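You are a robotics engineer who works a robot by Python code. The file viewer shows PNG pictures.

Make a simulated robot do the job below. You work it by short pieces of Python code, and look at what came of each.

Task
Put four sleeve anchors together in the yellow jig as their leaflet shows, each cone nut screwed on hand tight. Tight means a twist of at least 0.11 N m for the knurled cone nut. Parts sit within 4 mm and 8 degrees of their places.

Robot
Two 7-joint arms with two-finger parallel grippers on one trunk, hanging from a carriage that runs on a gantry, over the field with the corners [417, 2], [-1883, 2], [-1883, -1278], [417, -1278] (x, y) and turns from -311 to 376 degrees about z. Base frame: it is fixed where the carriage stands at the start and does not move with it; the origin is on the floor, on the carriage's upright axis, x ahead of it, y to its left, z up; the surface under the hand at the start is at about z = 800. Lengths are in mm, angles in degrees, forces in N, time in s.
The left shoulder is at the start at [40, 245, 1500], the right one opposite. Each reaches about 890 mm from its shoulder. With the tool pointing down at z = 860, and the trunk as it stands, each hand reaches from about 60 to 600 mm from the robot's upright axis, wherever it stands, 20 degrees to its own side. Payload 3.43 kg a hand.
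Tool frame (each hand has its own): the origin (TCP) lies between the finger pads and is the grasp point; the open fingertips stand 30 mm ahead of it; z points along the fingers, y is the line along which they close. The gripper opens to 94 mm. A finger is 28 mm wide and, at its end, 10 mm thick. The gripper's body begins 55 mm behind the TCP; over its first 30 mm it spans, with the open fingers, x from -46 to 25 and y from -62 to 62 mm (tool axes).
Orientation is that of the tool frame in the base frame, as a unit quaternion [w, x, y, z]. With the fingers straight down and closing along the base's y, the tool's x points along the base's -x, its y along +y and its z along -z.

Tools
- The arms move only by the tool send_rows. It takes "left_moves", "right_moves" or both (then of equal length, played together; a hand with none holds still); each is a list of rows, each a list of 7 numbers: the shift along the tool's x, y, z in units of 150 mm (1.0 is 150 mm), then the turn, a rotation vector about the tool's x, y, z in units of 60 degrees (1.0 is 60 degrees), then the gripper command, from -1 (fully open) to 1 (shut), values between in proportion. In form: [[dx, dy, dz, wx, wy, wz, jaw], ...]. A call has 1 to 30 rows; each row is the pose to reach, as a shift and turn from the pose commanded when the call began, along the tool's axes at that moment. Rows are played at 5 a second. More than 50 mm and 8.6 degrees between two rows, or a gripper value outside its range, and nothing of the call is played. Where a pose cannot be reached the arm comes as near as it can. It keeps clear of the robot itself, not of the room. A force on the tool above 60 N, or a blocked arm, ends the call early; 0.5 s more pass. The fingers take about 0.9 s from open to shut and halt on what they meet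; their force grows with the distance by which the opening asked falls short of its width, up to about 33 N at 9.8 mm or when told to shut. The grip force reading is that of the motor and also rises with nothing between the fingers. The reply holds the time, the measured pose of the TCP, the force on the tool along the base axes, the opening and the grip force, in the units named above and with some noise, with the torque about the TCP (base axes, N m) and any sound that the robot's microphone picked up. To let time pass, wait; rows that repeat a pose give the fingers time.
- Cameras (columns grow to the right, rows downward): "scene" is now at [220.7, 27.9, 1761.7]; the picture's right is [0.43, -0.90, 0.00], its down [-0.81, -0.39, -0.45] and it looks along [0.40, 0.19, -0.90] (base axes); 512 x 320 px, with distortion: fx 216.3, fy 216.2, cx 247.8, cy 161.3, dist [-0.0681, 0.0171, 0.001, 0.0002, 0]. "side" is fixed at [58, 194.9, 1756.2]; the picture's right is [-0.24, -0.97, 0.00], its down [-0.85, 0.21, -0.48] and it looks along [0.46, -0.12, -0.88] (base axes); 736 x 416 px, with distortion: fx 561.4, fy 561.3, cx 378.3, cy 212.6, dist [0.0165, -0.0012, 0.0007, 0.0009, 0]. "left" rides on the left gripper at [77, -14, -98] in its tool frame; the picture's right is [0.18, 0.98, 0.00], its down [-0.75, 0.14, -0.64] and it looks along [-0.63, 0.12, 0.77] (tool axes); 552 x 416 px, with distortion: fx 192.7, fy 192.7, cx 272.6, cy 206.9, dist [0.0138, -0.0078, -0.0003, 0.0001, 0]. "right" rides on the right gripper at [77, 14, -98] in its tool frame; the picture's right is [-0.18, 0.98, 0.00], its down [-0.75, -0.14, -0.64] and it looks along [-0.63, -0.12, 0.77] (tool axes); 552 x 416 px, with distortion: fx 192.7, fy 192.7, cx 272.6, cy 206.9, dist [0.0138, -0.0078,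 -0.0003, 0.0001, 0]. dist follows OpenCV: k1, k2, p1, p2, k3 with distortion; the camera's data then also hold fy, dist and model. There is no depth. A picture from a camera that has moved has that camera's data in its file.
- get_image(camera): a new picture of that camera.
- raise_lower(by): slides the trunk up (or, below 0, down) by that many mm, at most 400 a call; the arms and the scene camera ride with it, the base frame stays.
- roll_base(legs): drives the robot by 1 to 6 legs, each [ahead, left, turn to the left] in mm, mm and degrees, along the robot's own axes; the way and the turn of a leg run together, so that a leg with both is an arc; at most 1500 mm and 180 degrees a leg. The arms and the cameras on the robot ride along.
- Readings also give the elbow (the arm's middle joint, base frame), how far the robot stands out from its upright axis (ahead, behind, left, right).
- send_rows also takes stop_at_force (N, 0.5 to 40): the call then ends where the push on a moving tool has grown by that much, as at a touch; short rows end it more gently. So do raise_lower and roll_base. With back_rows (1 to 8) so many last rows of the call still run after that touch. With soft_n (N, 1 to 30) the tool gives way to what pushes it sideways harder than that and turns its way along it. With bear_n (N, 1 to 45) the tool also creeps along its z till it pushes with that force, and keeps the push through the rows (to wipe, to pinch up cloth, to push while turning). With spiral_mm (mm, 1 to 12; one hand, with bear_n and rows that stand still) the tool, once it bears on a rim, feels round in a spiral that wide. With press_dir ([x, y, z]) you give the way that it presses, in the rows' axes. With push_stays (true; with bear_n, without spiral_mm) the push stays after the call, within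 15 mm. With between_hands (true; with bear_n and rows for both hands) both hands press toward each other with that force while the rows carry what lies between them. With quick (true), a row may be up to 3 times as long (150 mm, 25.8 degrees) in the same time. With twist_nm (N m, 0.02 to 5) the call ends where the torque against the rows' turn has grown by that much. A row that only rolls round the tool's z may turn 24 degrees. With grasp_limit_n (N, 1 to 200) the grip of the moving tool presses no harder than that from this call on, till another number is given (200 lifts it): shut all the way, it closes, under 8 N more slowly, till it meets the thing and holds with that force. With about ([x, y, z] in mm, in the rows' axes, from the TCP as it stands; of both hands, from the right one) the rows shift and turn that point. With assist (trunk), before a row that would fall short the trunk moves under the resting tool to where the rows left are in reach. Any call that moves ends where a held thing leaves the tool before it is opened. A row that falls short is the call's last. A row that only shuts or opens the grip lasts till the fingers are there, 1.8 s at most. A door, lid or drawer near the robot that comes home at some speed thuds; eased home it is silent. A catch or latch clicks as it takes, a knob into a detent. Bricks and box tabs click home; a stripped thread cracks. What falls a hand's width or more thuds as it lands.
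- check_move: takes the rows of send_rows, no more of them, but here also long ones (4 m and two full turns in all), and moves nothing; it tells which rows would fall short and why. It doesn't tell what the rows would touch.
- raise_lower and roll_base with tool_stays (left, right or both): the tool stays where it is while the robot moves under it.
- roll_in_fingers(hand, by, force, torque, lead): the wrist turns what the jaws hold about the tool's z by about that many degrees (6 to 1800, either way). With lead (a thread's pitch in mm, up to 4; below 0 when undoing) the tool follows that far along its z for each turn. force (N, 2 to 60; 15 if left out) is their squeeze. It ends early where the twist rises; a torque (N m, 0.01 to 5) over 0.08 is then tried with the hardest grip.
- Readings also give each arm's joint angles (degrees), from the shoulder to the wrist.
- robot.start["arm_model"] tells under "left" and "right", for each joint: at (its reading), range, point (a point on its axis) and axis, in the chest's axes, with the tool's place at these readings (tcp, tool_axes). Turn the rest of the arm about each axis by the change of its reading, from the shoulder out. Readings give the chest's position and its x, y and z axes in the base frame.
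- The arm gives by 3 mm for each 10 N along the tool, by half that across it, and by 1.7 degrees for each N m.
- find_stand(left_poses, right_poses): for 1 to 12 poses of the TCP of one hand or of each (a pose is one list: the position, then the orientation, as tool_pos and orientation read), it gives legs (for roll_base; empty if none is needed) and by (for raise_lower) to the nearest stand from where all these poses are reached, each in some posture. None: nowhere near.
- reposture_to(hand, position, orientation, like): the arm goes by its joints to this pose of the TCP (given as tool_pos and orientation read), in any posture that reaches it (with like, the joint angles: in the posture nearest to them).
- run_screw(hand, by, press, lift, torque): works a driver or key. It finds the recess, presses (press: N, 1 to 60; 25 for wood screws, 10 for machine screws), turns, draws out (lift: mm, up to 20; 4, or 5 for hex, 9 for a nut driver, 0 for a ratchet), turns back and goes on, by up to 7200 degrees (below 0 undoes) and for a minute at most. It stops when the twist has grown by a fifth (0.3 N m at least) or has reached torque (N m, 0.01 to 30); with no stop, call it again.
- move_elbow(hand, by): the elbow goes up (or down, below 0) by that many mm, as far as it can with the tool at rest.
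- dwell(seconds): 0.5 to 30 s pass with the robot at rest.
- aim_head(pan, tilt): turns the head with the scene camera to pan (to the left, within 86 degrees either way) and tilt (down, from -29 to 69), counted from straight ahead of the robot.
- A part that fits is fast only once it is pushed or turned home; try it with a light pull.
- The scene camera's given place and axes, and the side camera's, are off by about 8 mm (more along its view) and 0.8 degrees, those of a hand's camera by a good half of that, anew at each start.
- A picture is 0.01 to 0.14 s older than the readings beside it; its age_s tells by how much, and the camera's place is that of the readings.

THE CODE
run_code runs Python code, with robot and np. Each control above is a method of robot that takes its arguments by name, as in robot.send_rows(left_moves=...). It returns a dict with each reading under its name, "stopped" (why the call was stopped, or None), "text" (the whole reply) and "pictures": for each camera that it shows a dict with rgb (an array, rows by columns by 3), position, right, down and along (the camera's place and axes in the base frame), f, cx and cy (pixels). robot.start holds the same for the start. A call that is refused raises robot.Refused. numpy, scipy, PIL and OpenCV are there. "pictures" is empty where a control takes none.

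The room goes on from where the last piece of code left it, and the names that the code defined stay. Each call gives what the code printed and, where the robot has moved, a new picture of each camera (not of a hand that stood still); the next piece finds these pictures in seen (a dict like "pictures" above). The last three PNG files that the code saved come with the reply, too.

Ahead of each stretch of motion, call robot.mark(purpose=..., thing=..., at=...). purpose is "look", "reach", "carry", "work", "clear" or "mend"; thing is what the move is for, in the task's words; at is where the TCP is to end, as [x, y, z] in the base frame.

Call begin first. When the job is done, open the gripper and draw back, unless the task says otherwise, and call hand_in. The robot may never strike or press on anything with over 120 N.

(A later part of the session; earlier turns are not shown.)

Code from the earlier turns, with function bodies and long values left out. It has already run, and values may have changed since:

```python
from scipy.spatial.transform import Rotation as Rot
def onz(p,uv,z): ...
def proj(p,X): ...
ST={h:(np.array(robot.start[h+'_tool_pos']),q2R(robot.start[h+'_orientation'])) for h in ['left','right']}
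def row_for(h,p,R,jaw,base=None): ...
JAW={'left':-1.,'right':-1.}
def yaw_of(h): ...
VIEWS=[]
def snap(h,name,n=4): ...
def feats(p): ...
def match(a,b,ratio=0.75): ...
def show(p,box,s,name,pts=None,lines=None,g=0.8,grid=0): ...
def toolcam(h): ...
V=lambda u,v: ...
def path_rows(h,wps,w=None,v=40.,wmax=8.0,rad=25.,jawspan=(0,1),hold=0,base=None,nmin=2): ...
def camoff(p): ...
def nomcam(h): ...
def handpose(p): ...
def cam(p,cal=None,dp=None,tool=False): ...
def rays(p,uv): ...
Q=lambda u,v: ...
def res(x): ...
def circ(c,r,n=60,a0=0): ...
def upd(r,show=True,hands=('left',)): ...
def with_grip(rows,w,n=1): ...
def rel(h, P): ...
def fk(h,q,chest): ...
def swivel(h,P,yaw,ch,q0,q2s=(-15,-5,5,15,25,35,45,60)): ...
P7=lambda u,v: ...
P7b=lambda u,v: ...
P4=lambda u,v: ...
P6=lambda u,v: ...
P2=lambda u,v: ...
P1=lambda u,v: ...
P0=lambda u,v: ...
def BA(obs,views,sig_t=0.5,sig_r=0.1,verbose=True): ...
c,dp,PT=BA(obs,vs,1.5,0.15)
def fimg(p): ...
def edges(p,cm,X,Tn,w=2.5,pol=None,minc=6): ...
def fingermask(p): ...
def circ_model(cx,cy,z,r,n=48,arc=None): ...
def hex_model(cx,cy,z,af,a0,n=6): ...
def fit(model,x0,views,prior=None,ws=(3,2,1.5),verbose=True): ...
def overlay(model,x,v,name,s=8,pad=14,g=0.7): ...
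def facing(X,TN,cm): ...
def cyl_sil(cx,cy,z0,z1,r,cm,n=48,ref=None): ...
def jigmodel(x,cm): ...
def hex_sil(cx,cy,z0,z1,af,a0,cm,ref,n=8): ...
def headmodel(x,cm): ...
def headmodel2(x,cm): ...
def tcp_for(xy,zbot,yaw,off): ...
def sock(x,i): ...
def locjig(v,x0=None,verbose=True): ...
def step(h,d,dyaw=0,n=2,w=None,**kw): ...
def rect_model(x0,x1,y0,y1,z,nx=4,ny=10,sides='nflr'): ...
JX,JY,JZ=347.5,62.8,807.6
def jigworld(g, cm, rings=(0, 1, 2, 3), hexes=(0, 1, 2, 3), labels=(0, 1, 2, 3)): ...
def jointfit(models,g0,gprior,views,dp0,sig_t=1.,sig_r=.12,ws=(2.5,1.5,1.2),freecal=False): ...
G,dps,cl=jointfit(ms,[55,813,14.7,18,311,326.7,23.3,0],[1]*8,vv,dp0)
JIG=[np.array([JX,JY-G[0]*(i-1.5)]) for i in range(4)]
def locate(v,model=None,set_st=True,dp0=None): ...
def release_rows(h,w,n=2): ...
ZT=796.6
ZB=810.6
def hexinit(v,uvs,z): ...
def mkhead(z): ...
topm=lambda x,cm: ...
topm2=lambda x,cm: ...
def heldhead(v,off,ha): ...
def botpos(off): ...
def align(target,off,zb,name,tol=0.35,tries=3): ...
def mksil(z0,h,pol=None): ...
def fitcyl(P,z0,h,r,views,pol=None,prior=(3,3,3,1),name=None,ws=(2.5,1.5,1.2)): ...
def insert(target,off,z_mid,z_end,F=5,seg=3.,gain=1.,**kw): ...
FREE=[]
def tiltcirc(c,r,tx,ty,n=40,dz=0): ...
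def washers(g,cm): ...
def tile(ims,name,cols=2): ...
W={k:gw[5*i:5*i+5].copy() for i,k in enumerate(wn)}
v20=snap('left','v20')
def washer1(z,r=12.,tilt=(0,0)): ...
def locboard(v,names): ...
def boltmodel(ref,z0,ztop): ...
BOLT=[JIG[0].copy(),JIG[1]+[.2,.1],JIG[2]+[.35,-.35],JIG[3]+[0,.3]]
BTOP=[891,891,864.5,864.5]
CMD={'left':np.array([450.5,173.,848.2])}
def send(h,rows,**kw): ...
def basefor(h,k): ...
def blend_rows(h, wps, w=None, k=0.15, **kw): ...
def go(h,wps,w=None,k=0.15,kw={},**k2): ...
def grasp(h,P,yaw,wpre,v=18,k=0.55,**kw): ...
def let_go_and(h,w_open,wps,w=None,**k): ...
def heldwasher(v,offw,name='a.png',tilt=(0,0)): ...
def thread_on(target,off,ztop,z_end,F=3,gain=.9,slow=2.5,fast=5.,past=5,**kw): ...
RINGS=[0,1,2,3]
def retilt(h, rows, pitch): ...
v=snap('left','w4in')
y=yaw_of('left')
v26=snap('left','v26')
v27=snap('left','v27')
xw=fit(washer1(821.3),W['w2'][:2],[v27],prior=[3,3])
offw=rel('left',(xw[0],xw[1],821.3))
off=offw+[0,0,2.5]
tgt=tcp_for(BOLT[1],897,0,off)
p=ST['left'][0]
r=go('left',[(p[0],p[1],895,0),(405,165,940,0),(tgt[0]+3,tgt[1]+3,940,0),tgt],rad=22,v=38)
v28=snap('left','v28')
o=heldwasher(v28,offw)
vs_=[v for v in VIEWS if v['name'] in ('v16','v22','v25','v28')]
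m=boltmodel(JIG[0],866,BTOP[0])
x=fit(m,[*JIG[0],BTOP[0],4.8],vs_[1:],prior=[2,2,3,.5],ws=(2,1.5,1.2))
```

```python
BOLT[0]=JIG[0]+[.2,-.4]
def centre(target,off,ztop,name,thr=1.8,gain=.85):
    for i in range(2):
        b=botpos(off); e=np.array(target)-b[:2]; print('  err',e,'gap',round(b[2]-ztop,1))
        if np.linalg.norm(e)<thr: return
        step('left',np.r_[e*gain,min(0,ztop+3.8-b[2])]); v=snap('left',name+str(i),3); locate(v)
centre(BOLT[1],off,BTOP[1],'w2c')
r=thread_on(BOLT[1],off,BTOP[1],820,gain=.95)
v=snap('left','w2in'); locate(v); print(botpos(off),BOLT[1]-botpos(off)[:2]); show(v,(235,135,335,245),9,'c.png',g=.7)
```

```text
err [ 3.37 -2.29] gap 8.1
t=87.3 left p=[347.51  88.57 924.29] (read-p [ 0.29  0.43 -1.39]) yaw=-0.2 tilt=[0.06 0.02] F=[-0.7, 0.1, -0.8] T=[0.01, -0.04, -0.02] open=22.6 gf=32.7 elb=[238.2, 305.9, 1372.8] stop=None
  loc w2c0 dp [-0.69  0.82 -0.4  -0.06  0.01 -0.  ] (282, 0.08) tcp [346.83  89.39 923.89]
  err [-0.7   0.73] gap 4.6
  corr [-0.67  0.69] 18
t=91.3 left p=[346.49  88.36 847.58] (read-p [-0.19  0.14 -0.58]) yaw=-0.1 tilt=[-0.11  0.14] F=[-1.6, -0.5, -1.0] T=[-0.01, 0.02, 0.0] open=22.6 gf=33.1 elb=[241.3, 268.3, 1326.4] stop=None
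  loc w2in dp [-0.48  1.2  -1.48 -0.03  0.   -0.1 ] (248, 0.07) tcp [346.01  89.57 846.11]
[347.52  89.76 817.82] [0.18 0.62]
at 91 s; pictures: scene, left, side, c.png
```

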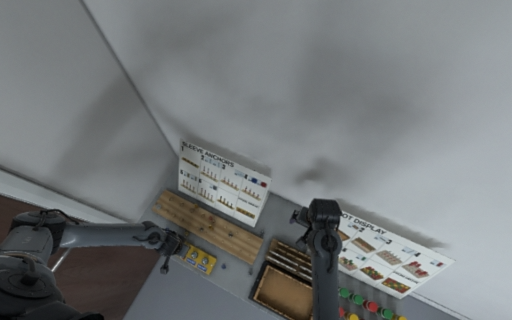

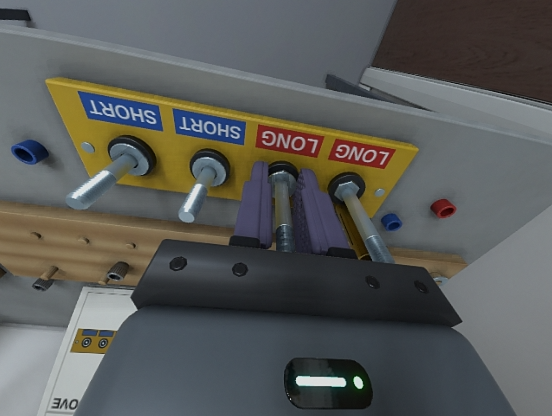

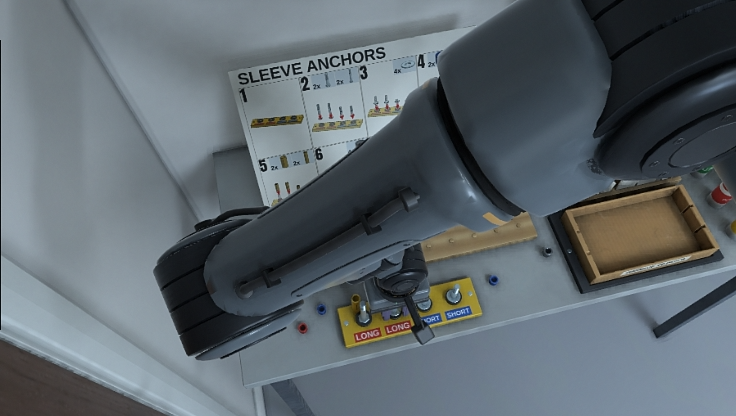

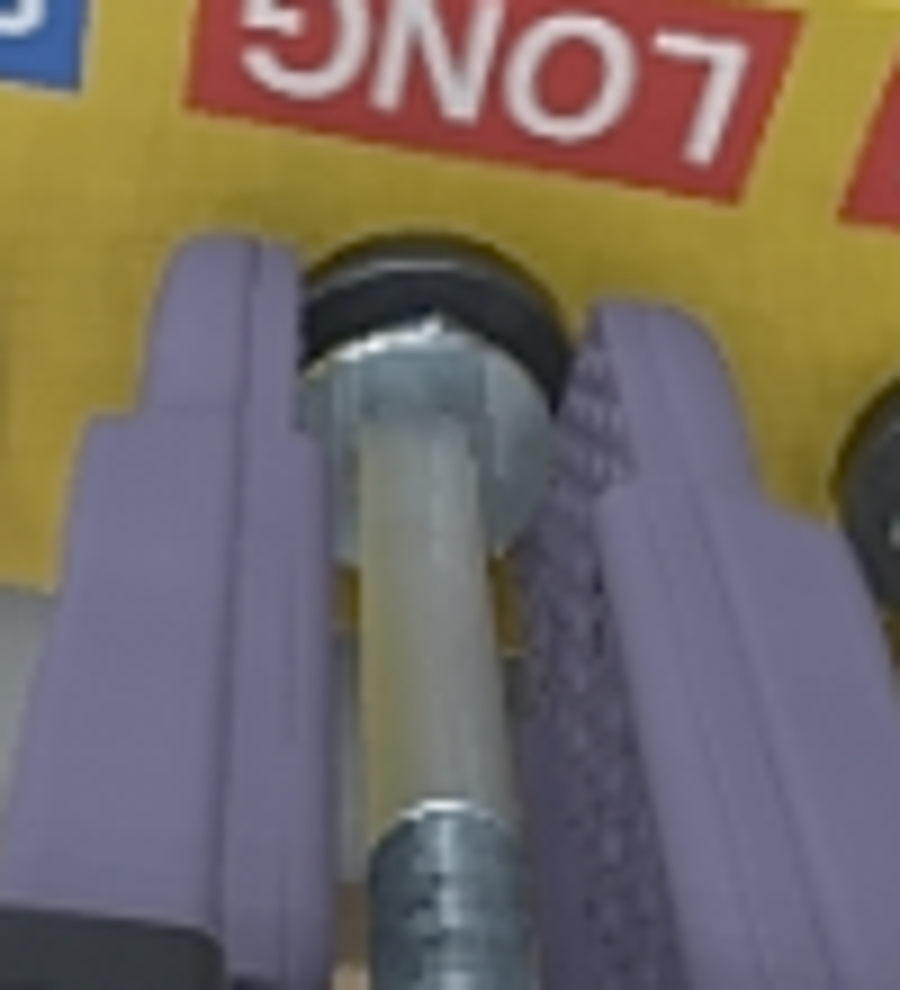

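```python
p=ST['left'][0]; y=yaw_of('left')
f20=np.array([np.cos(np.radians(20)),np.sin(np.radians(20))]); g=W['w1'][:2]-3.5*f20
robot.mark(purpose='reach',thing='washer',at=[449,304,847])
r=let_go_and('left',32,[(p[0],p[1],945,y),(395,190,935,8),(446,296,890,20),(g[0],g[1],868,20)],34,rad=22,v=40)
print(r['stands out'],r['left_joint angles'])
v29=snap('left','v29'); locboard(v29,['w1']); print(ST['left'][0]-CMD['left'])
assert np.linalg.norm(ST['left'][0][:2]-g)<6 and jointfit.q[1]<0.3
r=grasp('left',(g[0],g[1]-.2,847.5),20,33,v=15)
v30=snap('left','v30')
xw=fit(washer1(821.3),W['w1'][:2],[v30],prior=[3,3]); overlay(washer1(821.3),xw,v30,'a.png',12,pad=25)
offw=rel('left',(xw[0],xw[1],821.3)); print('washer top in hand',offw)
m=lambda x,cm:washer1(x[2])(x,cm); x3=fit(m,[*xw,821.3],[v30],prior=[3,3,3]); print(rel('left',x3))
```

```text
t=94.6 left p=[449.65 304.06 867.77] (read-p [ 0.35 -0.16  0.23]) yaw=19.9 tilt=[ 0.05 -0.2 ] F=[-0.2, -0.1, 0.5] T=[0.01, 0.04, 0.02] open=33.0 gf=0.0 elb=[278.3, 295.1, 1363.4] stop=None
[489.0, 94.0, 600.0, 307.0] [12.9, 59.1, -61.4, 63.6, -37.0, -9.7, 99.6]
  loc v29 dp [ 0.43  0.07 -0.32 -0.05  0.   -0.04] (60, 0.08) tcp [450.08 304.13 867.45]
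[ 1.1   0.46 -0.53]
t=96.5 left p=[448.39 302.48 849.2 ] (read-p [-1.89  1.22  2.  ]) yaw=20.3 tilt=[-0.08  0.21] F=[0.5, 0.2, 0.4] T=[0.03, -0.01, 0.0] open=21.3 gf=32.9 elb=[282.5, 279.7, 1348.7] stop=None
  fit [452.86 304.31] n 41 med 0.24
washer top in hand [-4.94  0.17 27.88]
  fit [452.58 304.06 821.85] n 42 med 0.25
[-4.59  0.04 27.33]
at 97 s; pictures: scene, left, side, a.png
```

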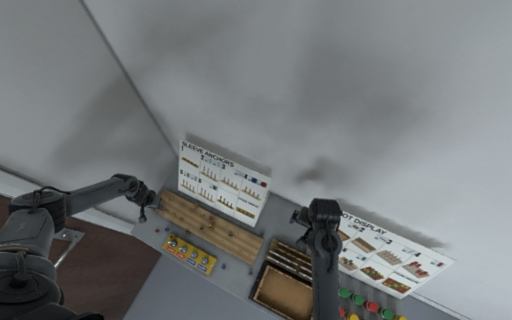

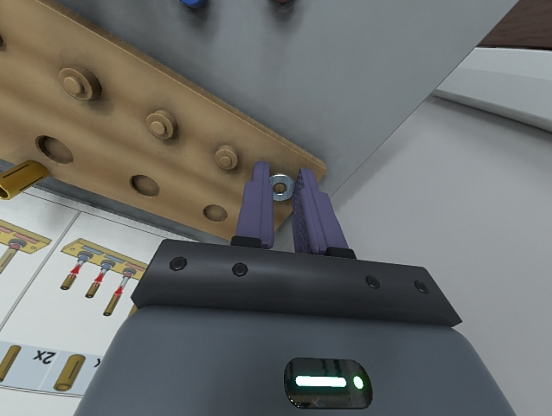

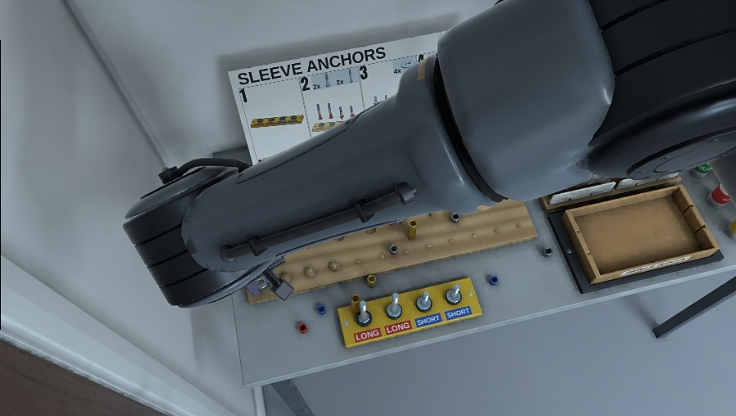

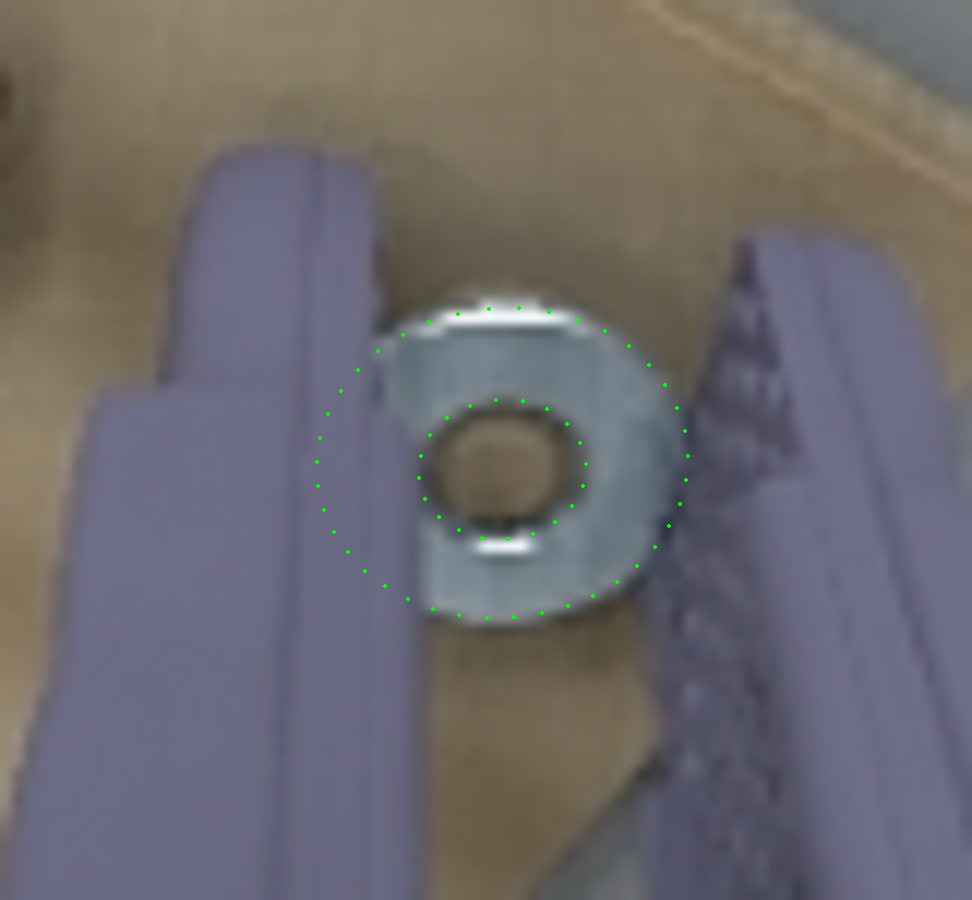

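```python
offw=np.array([-4.8,.15,27.7]); off=offw+[0,0,2.5]
robot.mark(purpose='carry',thing='washer',at=[343,143,850])
tgt=tcp_for(BOLT[0],897,21.5,off); p=ST['left'][0]
r=go('left',[(p[0],p[1],895,20),(385,210,940,21),(tgt[0]+3,tgt[1]+4,940,21.5),tgt],rad=22,v=38)
print(r['stands out'])
v31=snap('left','v31'); locate(v31); print(botpos(off),BOLT[0]-botpos(off)[:2],ST['left'][0]-CMD['left'])
T,R=ST['left']; c=T+R.apply(offw); m=lambda x,cm:washer1(c[2],tilt=x[2:4])(x,cm)
x=fit(m,[c[0],c[1],0,0],[v31],prior=[1.5,1.5,6,6],ws=(2,1.5,1.2)); overlay(m,x,v31,'a.png',12,pad=25); print(c)
```

```text
t=98.7 left p=[344.66 143.4  929.01] (read-p [-0.16  0.1   0.49]) yaw=21.3 tilt=[-0.09 -0.15] F=[1.1, -0.8, -0.2] T=[0.06, -0.03, 0.03] open=21.2 gf=33.2 elb=[228.4, 321.0, 1404.7] stop=None
[489.0, 94.0, 628.0, 307.0]
  loc v31 dp [-0.81  1.19  1.45 -0.05  0.01 -0.11] (268, 0.07) tcp [343.85 144.59 930.46]
[348.34 146.39 900.27] [-0.64 -1.57] [0.56 1.57 3.43]
  fit [348.61 146.2    0.42  -1.96] n 39 med 0.25
[348.34 146.4  902.77]
at 99 s; pictures: scene, left, side, a.png
```

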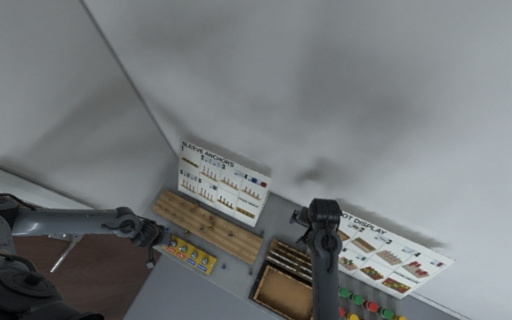

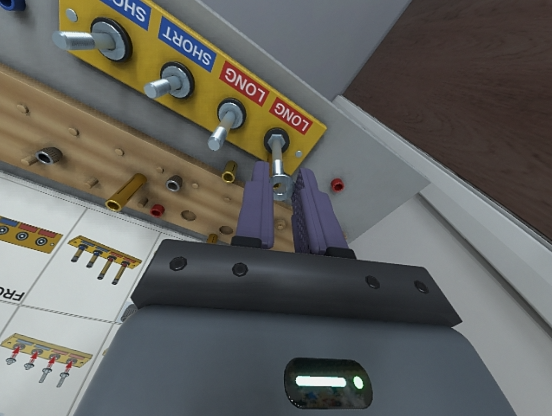

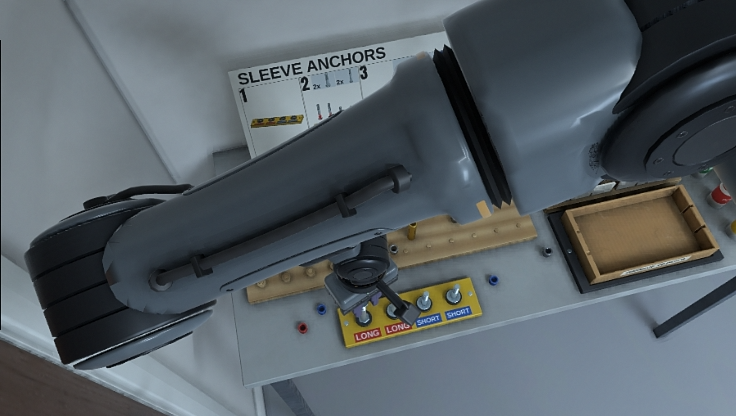

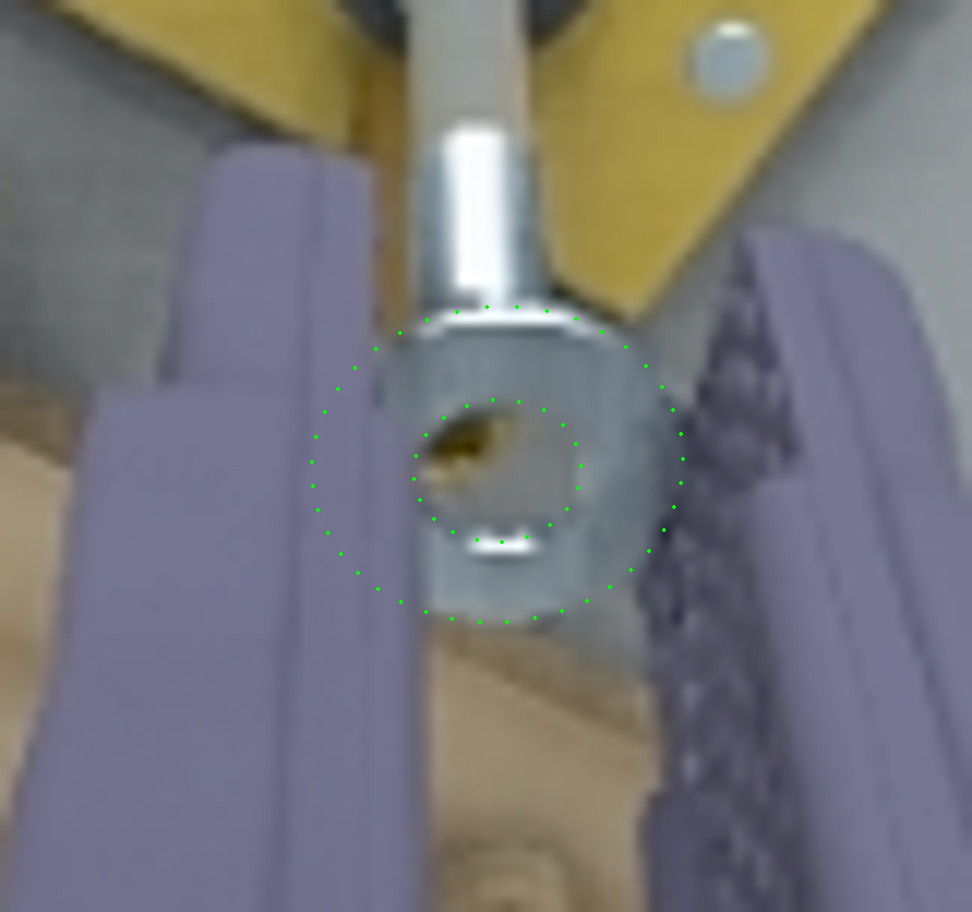

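```python
r=thread_on(BOLT[0],off,BTOP[0],873,gain=.95)
v=snap('left','w1mid'); locate(v); print(botpos(off),BOLT[0]-botpos(off)[:2]); print(np.linalg.norm(botpos(off)[:2]-[367.6,153.2])-19.5)
show(v,(235,135,335,245),9,'c.png',g=.7)
```

```text
corr [-0.61 -1.49] 8
t=100.7 left p=[341.56 142.05 900.76] (read-p [-0.16  0.65  1.14]) yaw=21.3 tilt=[-0.09 -0.2 ] F=[-0.5, 0.6, 0.1] T=[-0.01, -0.03, -0.01] open=21.2 gf=33.2 elb=[227.6, 314.1, 1386.2] stop=None
  loc w1mid dp [-0.85  1.14  0.56 -0.05  0.01 -0.06] (257, 0.07) tcp [340.71 143.2  901.32]
[345.22 145.   871.13] [ 2.48 -0.17]
4.331455956130004
at 101 s; pictures: scene, left, side, c.png
```

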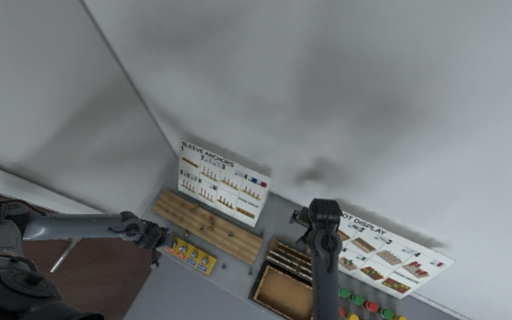

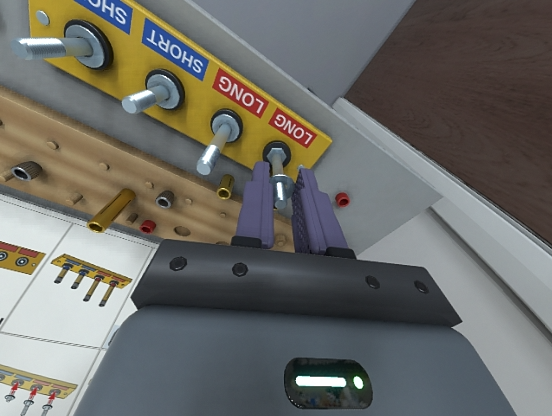

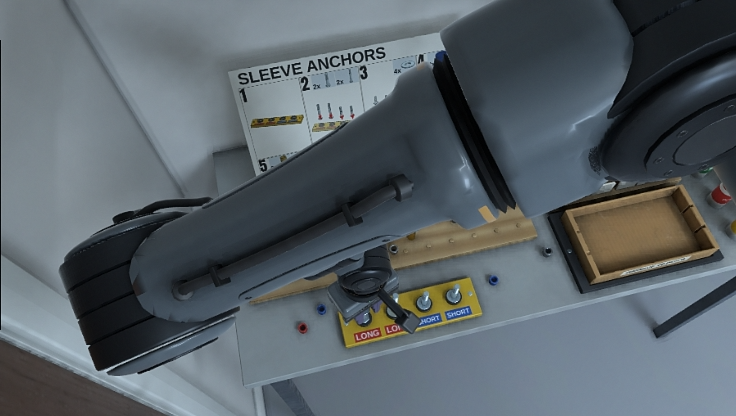

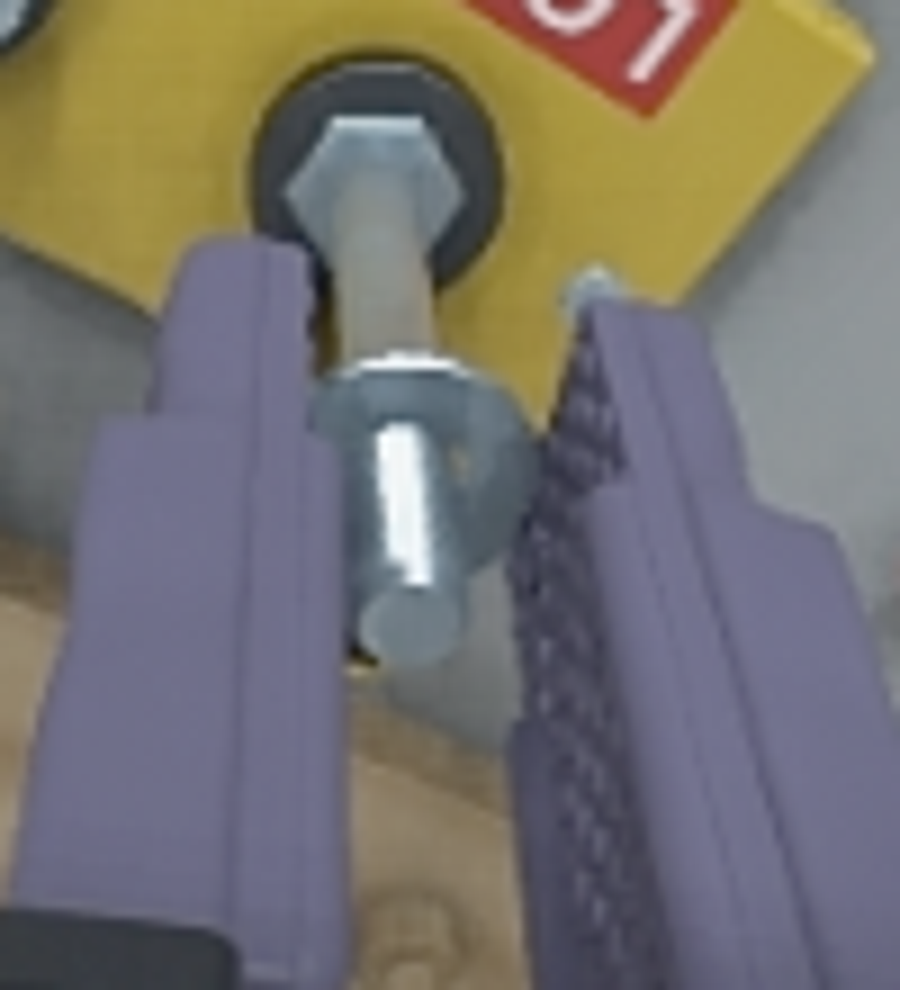

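```python
p,R=ST['left']; b=botpos(off); n=11
rows=[[float(x) for x in row_for('left',p+np.r_[np.array([1.7,-.2])*min(1,k/8),(820.5-b[2])*k/n],R,JAW['left'])] for k in range(1,n+1)]
r=send('left',rows,stop_at_force=3)
v=snap('left','w1in'); locate(v); print(botpos(off),BOLT[0]-botpos(off)[:2])
show(v,(215,125,355,265),7,'c.png',g=.7)
```

```text
t=103.2 left p=[344.45 140.83 849.07] (read-p [-1.55  1.07  0.53]) yaw=21.2 tilt=[-0.09 -0.21] F=[0.3, 0.1, -1.5] T=[-0.02, 0.06, -0.01] open=21.2 gf=33.1 elb=[228.7, 284.2, 1347.0] stop=None
  loc w1in dp [-1.61  1.33 -0.92 -0.08  0.01  0.01] (213, 0.07) tcp [342.84 142.16 848.15]
[347.36 143.95 817.96] [0.34 0.88]
at 103 s; pictures: scene, left, side, c.png
```

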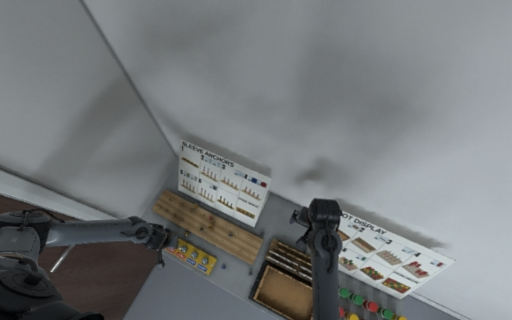

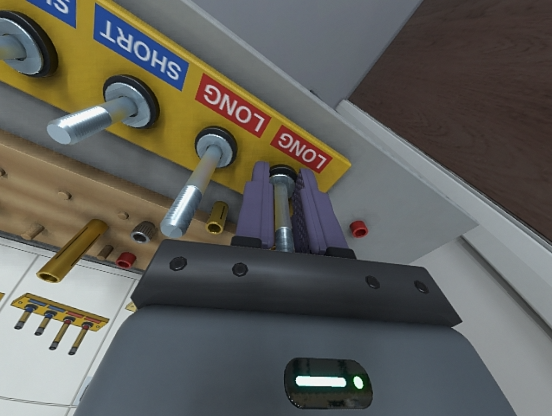

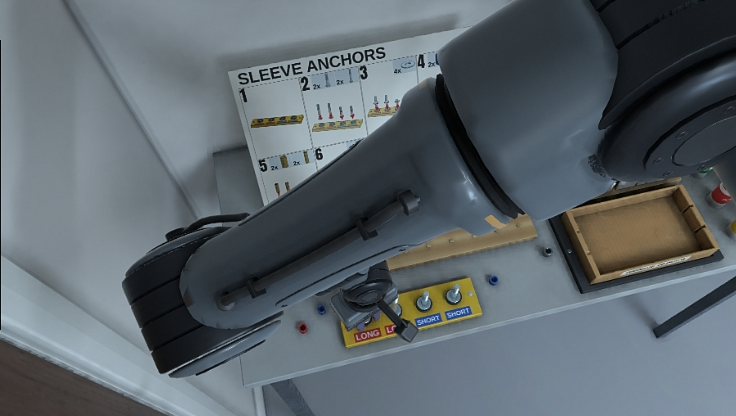

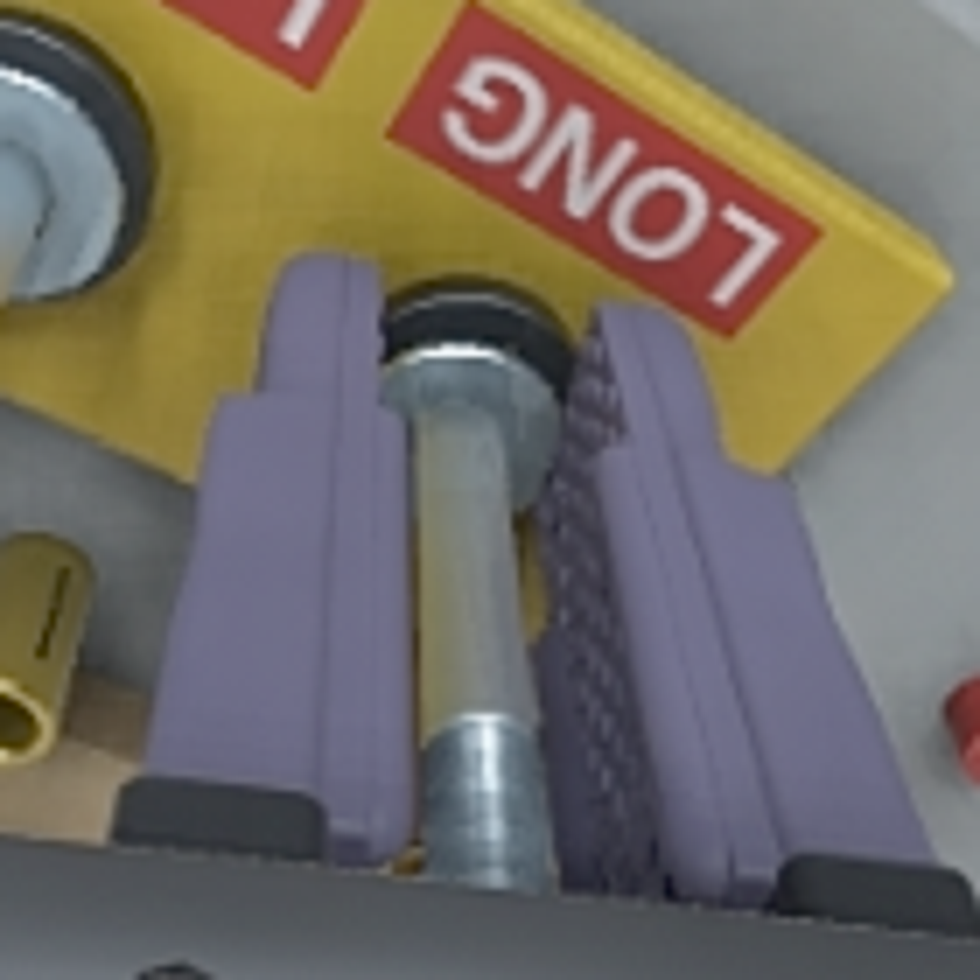

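```python
VN={v['name']:v for v in VIEWS}
def vw(*n): return [VN[k] for k in n]
def tubemodel(ref,z0,h,r,inner=True):
    def m(x,cm):
        out=[(*cyl_sil(x[0],x[1],z0,z0+x[2],x[3],cm,ref=ref),None)]
        if inner: out.append((*circ_model(x[0],x[1],z0+x[2],x[4],24),None))
        d=np.array(ref)-cm['position'][:2]; D=np.linalg.norm(d)
        if h>12 and D>25:
            a=np.arctan2(d[1],d[0]); XS=[];TS=[]
            for sg in (1,-1):
                b=a+sg*(np.pi/2+np.arcsin(r/D)); N=np.array([np.cos(b),np.sin(b),0])
                for t in np.linspace(.1,.9,int(h/2.5)): XS.append(np.array([x[0],x[1],z0+x[2]*t])+N*x[3]); TS.append([N,[0,0,1]])
            out.append((np.array(XS),np.array(TS,float),None))
        return out
    return m
def crop_at(v,m,x,half=30,s=7):
    cm=cam(v); uv=np.concatenate([proj(cm,X) for X,_,_ in m(x,cm)]); c=((uv.min(0)+uv.max(0))/2).round().astype(int)
    return show(v,(c[0]-half,c[1]-half,c[0]+half,c[1]+half),s,None,pts=uv[::2],g=.7)
pr1=onz(cam(v20),(438.5,42.5),ZT+10); print(pr1)
PART={}; ims=[]
for k,P,z0,h,r_,views in [('red1',pr1,ZT,10,8,['v11','v26','v21','v20']),('blue1',PT['blue1'],ZT,10,8,['v19','v26','v21','v20']),('blue2',PT['blue2'],ZT,10,8,['v8','v10','v11','w2in']),('red2',PT['red2'],ZB,10,8,['v17','v6','v14','v15']),
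   ('ss',PT['ss'],ZB,30,7.5,['v17','v6','v2','v18']),('ss2',PT['ss2'],ZT,30,7.5,['v11','v21','v23','v20']),('nut1',PT['nut1'],ZB,15,8.3,['v14','v15','v21','v20']),('sl2',PT['sl2'],ZB,55.6,7.5,['v6','v14','v15'])]:
    m=tubemodel(tuple(P[:2]),z0,h,r_); x=fit(m,[P[0],P[1],h,r_,5.6],vw(*views),prior=[3,3,3,1,1],ws=(2.5,1.5,1.2),verbose=False); PART[k]=x; print(k,x)
    ims.append(crop_at(VN[views[-1]],m,x,26,7))
tile(ims,'a.png',4)
```

```text
[357.19 248.87 806.6 ]
red1 [357.57 249.51  11.25   7.53   5.46]
blue1 [382.9  210.95  11.7    7.52   5.49]
blue2 [ 362.61 -101.87    9.83    7.88    5.4 ]
red2 [517.67  52.17  12.53   6.17   5.22]
ss [535.98 139.49  30.31   7.2    5.4 ]
ss2 [409.1  114.3   30.84   7.23   5.46]
nut1 [456.2   61.27  16.18   7.94   5.38]
sl2 [478.43  21.47  56.02   7.5    5.49]
at 103 s; pictures: a.png
```

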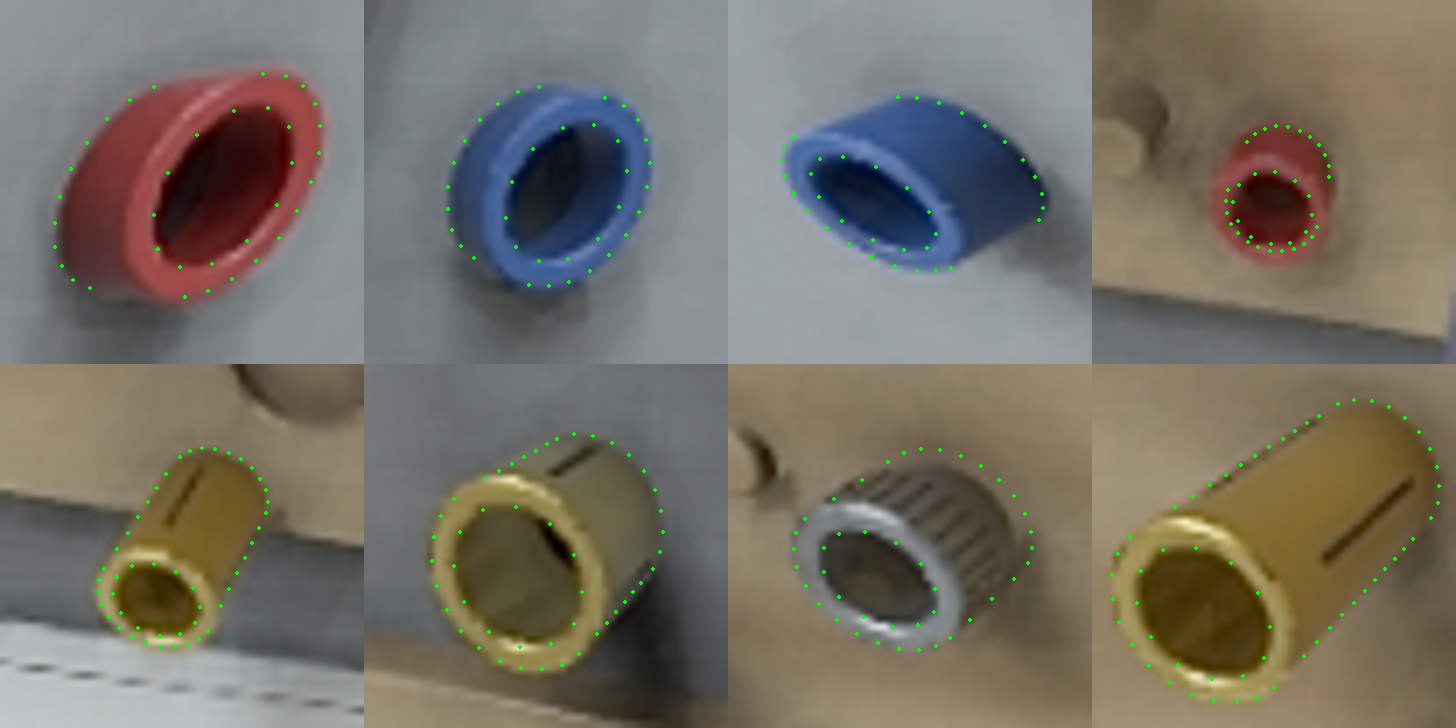

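```python
ZT=797.0
def fvec(y): return np.array([np.cos(np.radians(y)),np.sin(np.radians(y))])
def lvec(y): return np.array([-np.sin(np.radians(y)),np.cos(np.radians(y))])
def tubefit(v,P,z0,h,r,ri=5.47,name=None,ws=(3,1.5,1.2),inner=True):
    base=tubemodel(tuple(P[:2]),z0,h,r,inner); m=lambda x,cm:base([x[0],x[1],h,r,ri],cm)
    x=fit(m,list(P[:2]),[v],prior=[3,3],ws=ws)
    if name: crop_at(v,m,x,36,10).save(name)
    return x
p=ST['left'][0]; y=yaw_of('left'); g=PART['red1'][:2]-1.5*fvec(20)
robot.mark(purpose='reach',thing='red spacer',at=[356,249,832])
r=let_go_and('left',30,[(p[0]-1,p[1],948,y),(352,225,935,20),(g[0],g[1],853,20)],28,rad=22,v=38)
v32=snap('left','v32'); xr=tubefit(v32,PART['red1'],ZT,10.5,7.55,name='a.png'); print(ST['left'][0]-CMD['left'])
xs1=tubefit(v32,[367.6,153.2],JZ,56,7.5,name='b.png')
```

```text
t=106.1 left p=[356.37 247.17 853.74] (read-p [ 0.73 -0.27 -0.44]) yaw=20.2 tilt=[0.15 0.14] F=[0.1, 0.4, -0.3] T=[0.04, -0.01, -0.01] open=28.4 gf=0.0 elb=[232.6, 304.8, 1373.1] stop=None
  fit [358.87 250.07] n 74 med 0.19
[ 0.09 -1.81  0.51]
  fit [369.66 153.32] n 63 med 0.28
at 106 s; pictures: scene, left, side, a.png, b.png
```

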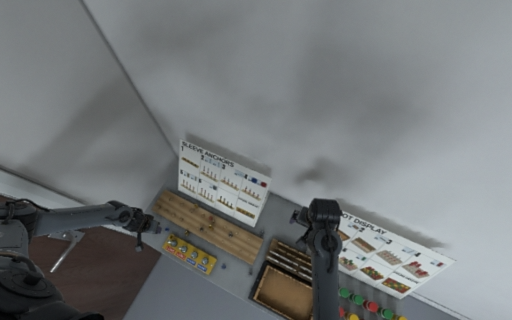

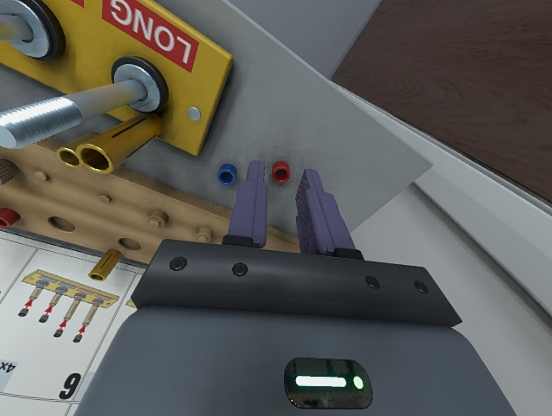

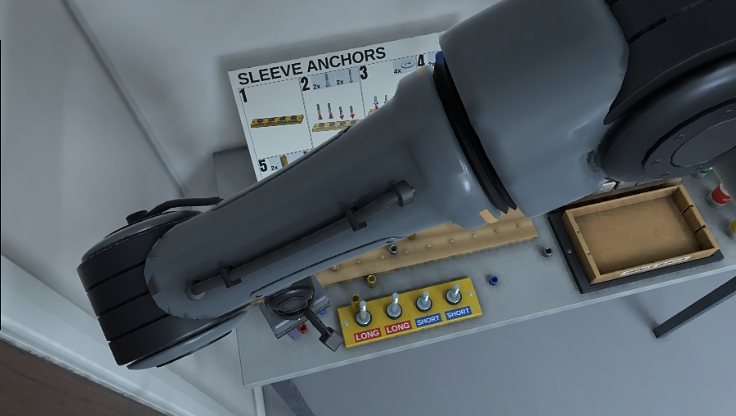

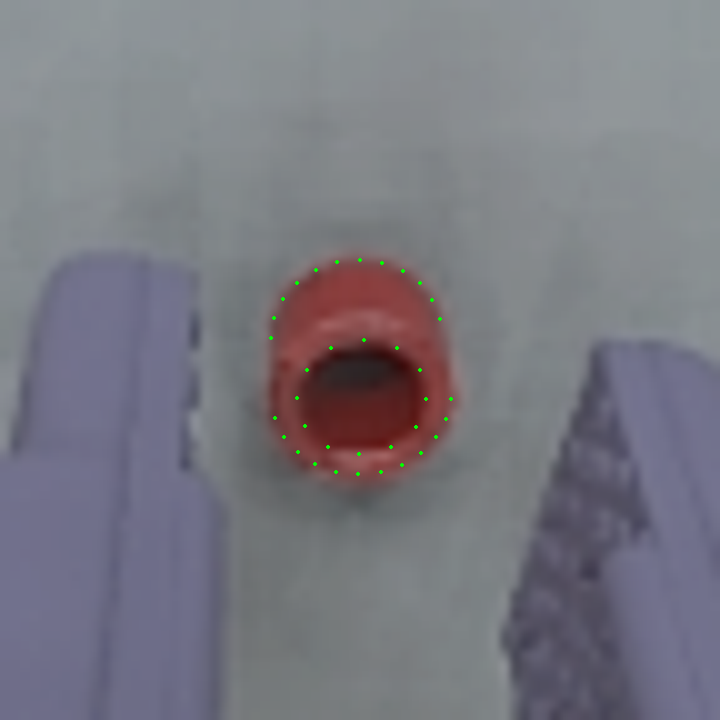

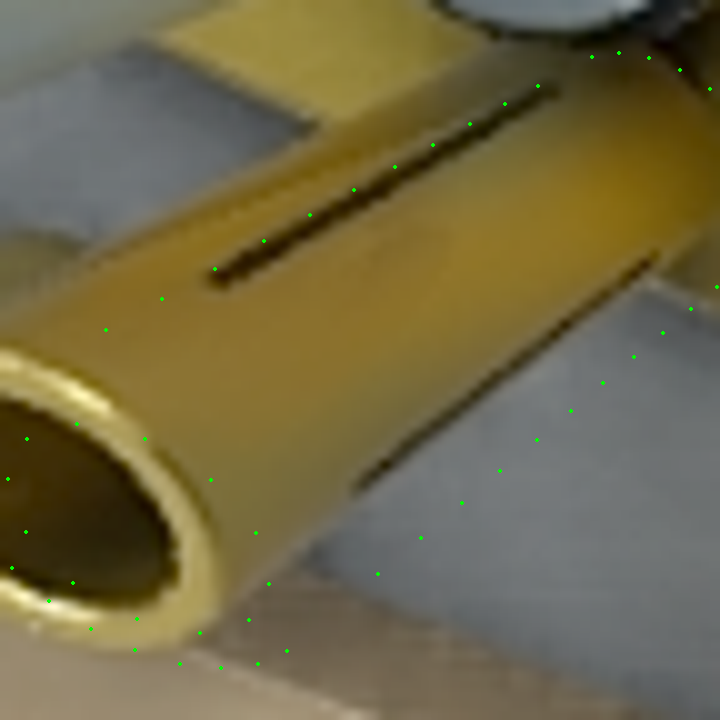

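```python
locate(v32)
xs1=tubefit(v32,[366.5,153.2],JZ,56,7.5,name='b.png',ws=(4,2,1.2))
def spmodel(ref,z0):
    def m(x,cm):
        return [(*cyl_sil(x[0],x[1],z0,z0+x[2],x[3],cm,ref=ref),spmodel.pol),(*circ_model(x[0],x[1],z0+x[2],x[4],24),(.6,.6,.5))]
    return m
RED=(-.2,.7,.7); BLUE=(.85,.5,-.2); spmodel.pol=RED
m=spmodel((357.6,249.5),ZT); x=fit(m,[357.6,249.5,11.5,7.6,5.4],vw('v11','w2in','w1in','v32'),prior=[2,2,2,1,1]); crop_at(v32,m,x,36,10).save('a.png')
spmodel.pol=BLUE
m=spmodel((382.9,211),ZT); x2=fit(m,[382.9,211,11.5,7.6,5.4],vw('v19','w2in','v32'),prior=[2,2,2,1,1]); crop_at(v32,m,x2,36,10).save('c.png')
```

```text
loc v32 dp [-0.64  0.2  -0.64 -0.05  0.   -0.05] (65, 0.34) tcp [355.73 247.37 853.09]
  fit [368.09 150.43] n 99 med 0.32
Traceback (most recent call last):
  File "code62", line 9, in <module>
    m=spmodel((357.6,249.5),ZT); x=fit(m,[357.6,249.5,11.5,7.6,5.4],vw('v11','w2in','w1in','v32'),prior=[2,2,2,1,1]); crop_at(v32,m,x,36,10).save('a.png')
                                                                    ~~^^^^^^^^^^^^^^^^^^^^^^^^^^^
  File "code60", line 3, in vw
    def vw(*n): return [VN[k] for k in n]
                        ~~^^^
KeyError: 'v32'
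at 106 s; pictures: b.png
```

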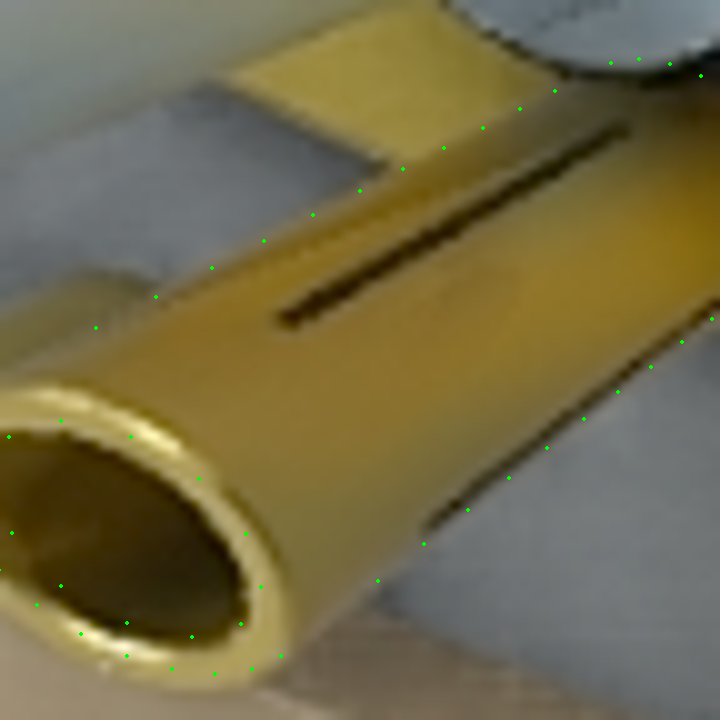

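```python
def vw(*n):
    VN={v['name']:v for v in VIEWS}; return [VN[k] for k in n]
def locate(v,model=None,set_st=True,dp0=None):
    m=model or (lambda g,cm:jigworld(G,cm,rings=RINGS,hexes=FREE))
    best=None
    for ws in [(3,1.5,1.2),(6,4,2,1.2),(9,6,3,1.5,1.2)]:
        _,d,_=jointfit([m],[0.],[1.],[v],np.array([[0,0,0,-.05,0,-.04]]) if dp0 is None else np.array([dp0]),sig_t=1.5,sig_r=.06,ws=ws)
        q=jointfit.q
        if best is None or q[0]/(q[1]+.1)>best[1][0]/(best[1][1]+.1): best=(d,q)
        if q[1]<=0.1 and q[0]>150: break
    d,q=best; jointfit.q=q
    v['dp']=d[0]; T,R=handpose(v); T=T+d[0][:3]; R=Rot.from_rotvec(np.radians(d[0][3:]))*Rot.from_matrix(R)
    print('  loc',v['name'],'dp',d[0][:3],q,'tcp',T)
    if set_st: ST[v['hand']]=(T,R)
    return T,R
locate(v32)
xs1=tubefit(v32,[367.6,153.2],JZ,56,7.5,name='b.png',ws=(4,2,1.2))
spmodel.pol=RED
m=spmodel((357.6,249.5),ZT); x=fit(m,[357.6,249.5,11.5,7.6,5.4],vw('v11','w2in','w1in','v32'),prior=[2,2,2,1,1]); crop_at(v32,m,x,36,10).save('a.png')
spmodel.pol=BLUE
m=spmodel((382.9,211),ZT); x2=fit(m,[382.9,211,11.5,7.6,5.4],vw('v19','w2in','v32'),prior=[2,2,2,1,1]); crop_at(v32,m,x2,36,10).save('c.png')
```

```text
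loc v32 dp [-0.44  2.77 -1.77] (91, 0.1) tcp [355.93 249.93 851.97]
  fit [368.39 152.93] n 103 med 0.19
  fit [358.2  252.33   9.47   8.     5.4 ] n 292 med 0.24
  fit [383.71 213.69   9.27   8.     5.37] n 216 med 0.2
at 106 s; pictures: b.png, a.png, c.png
```

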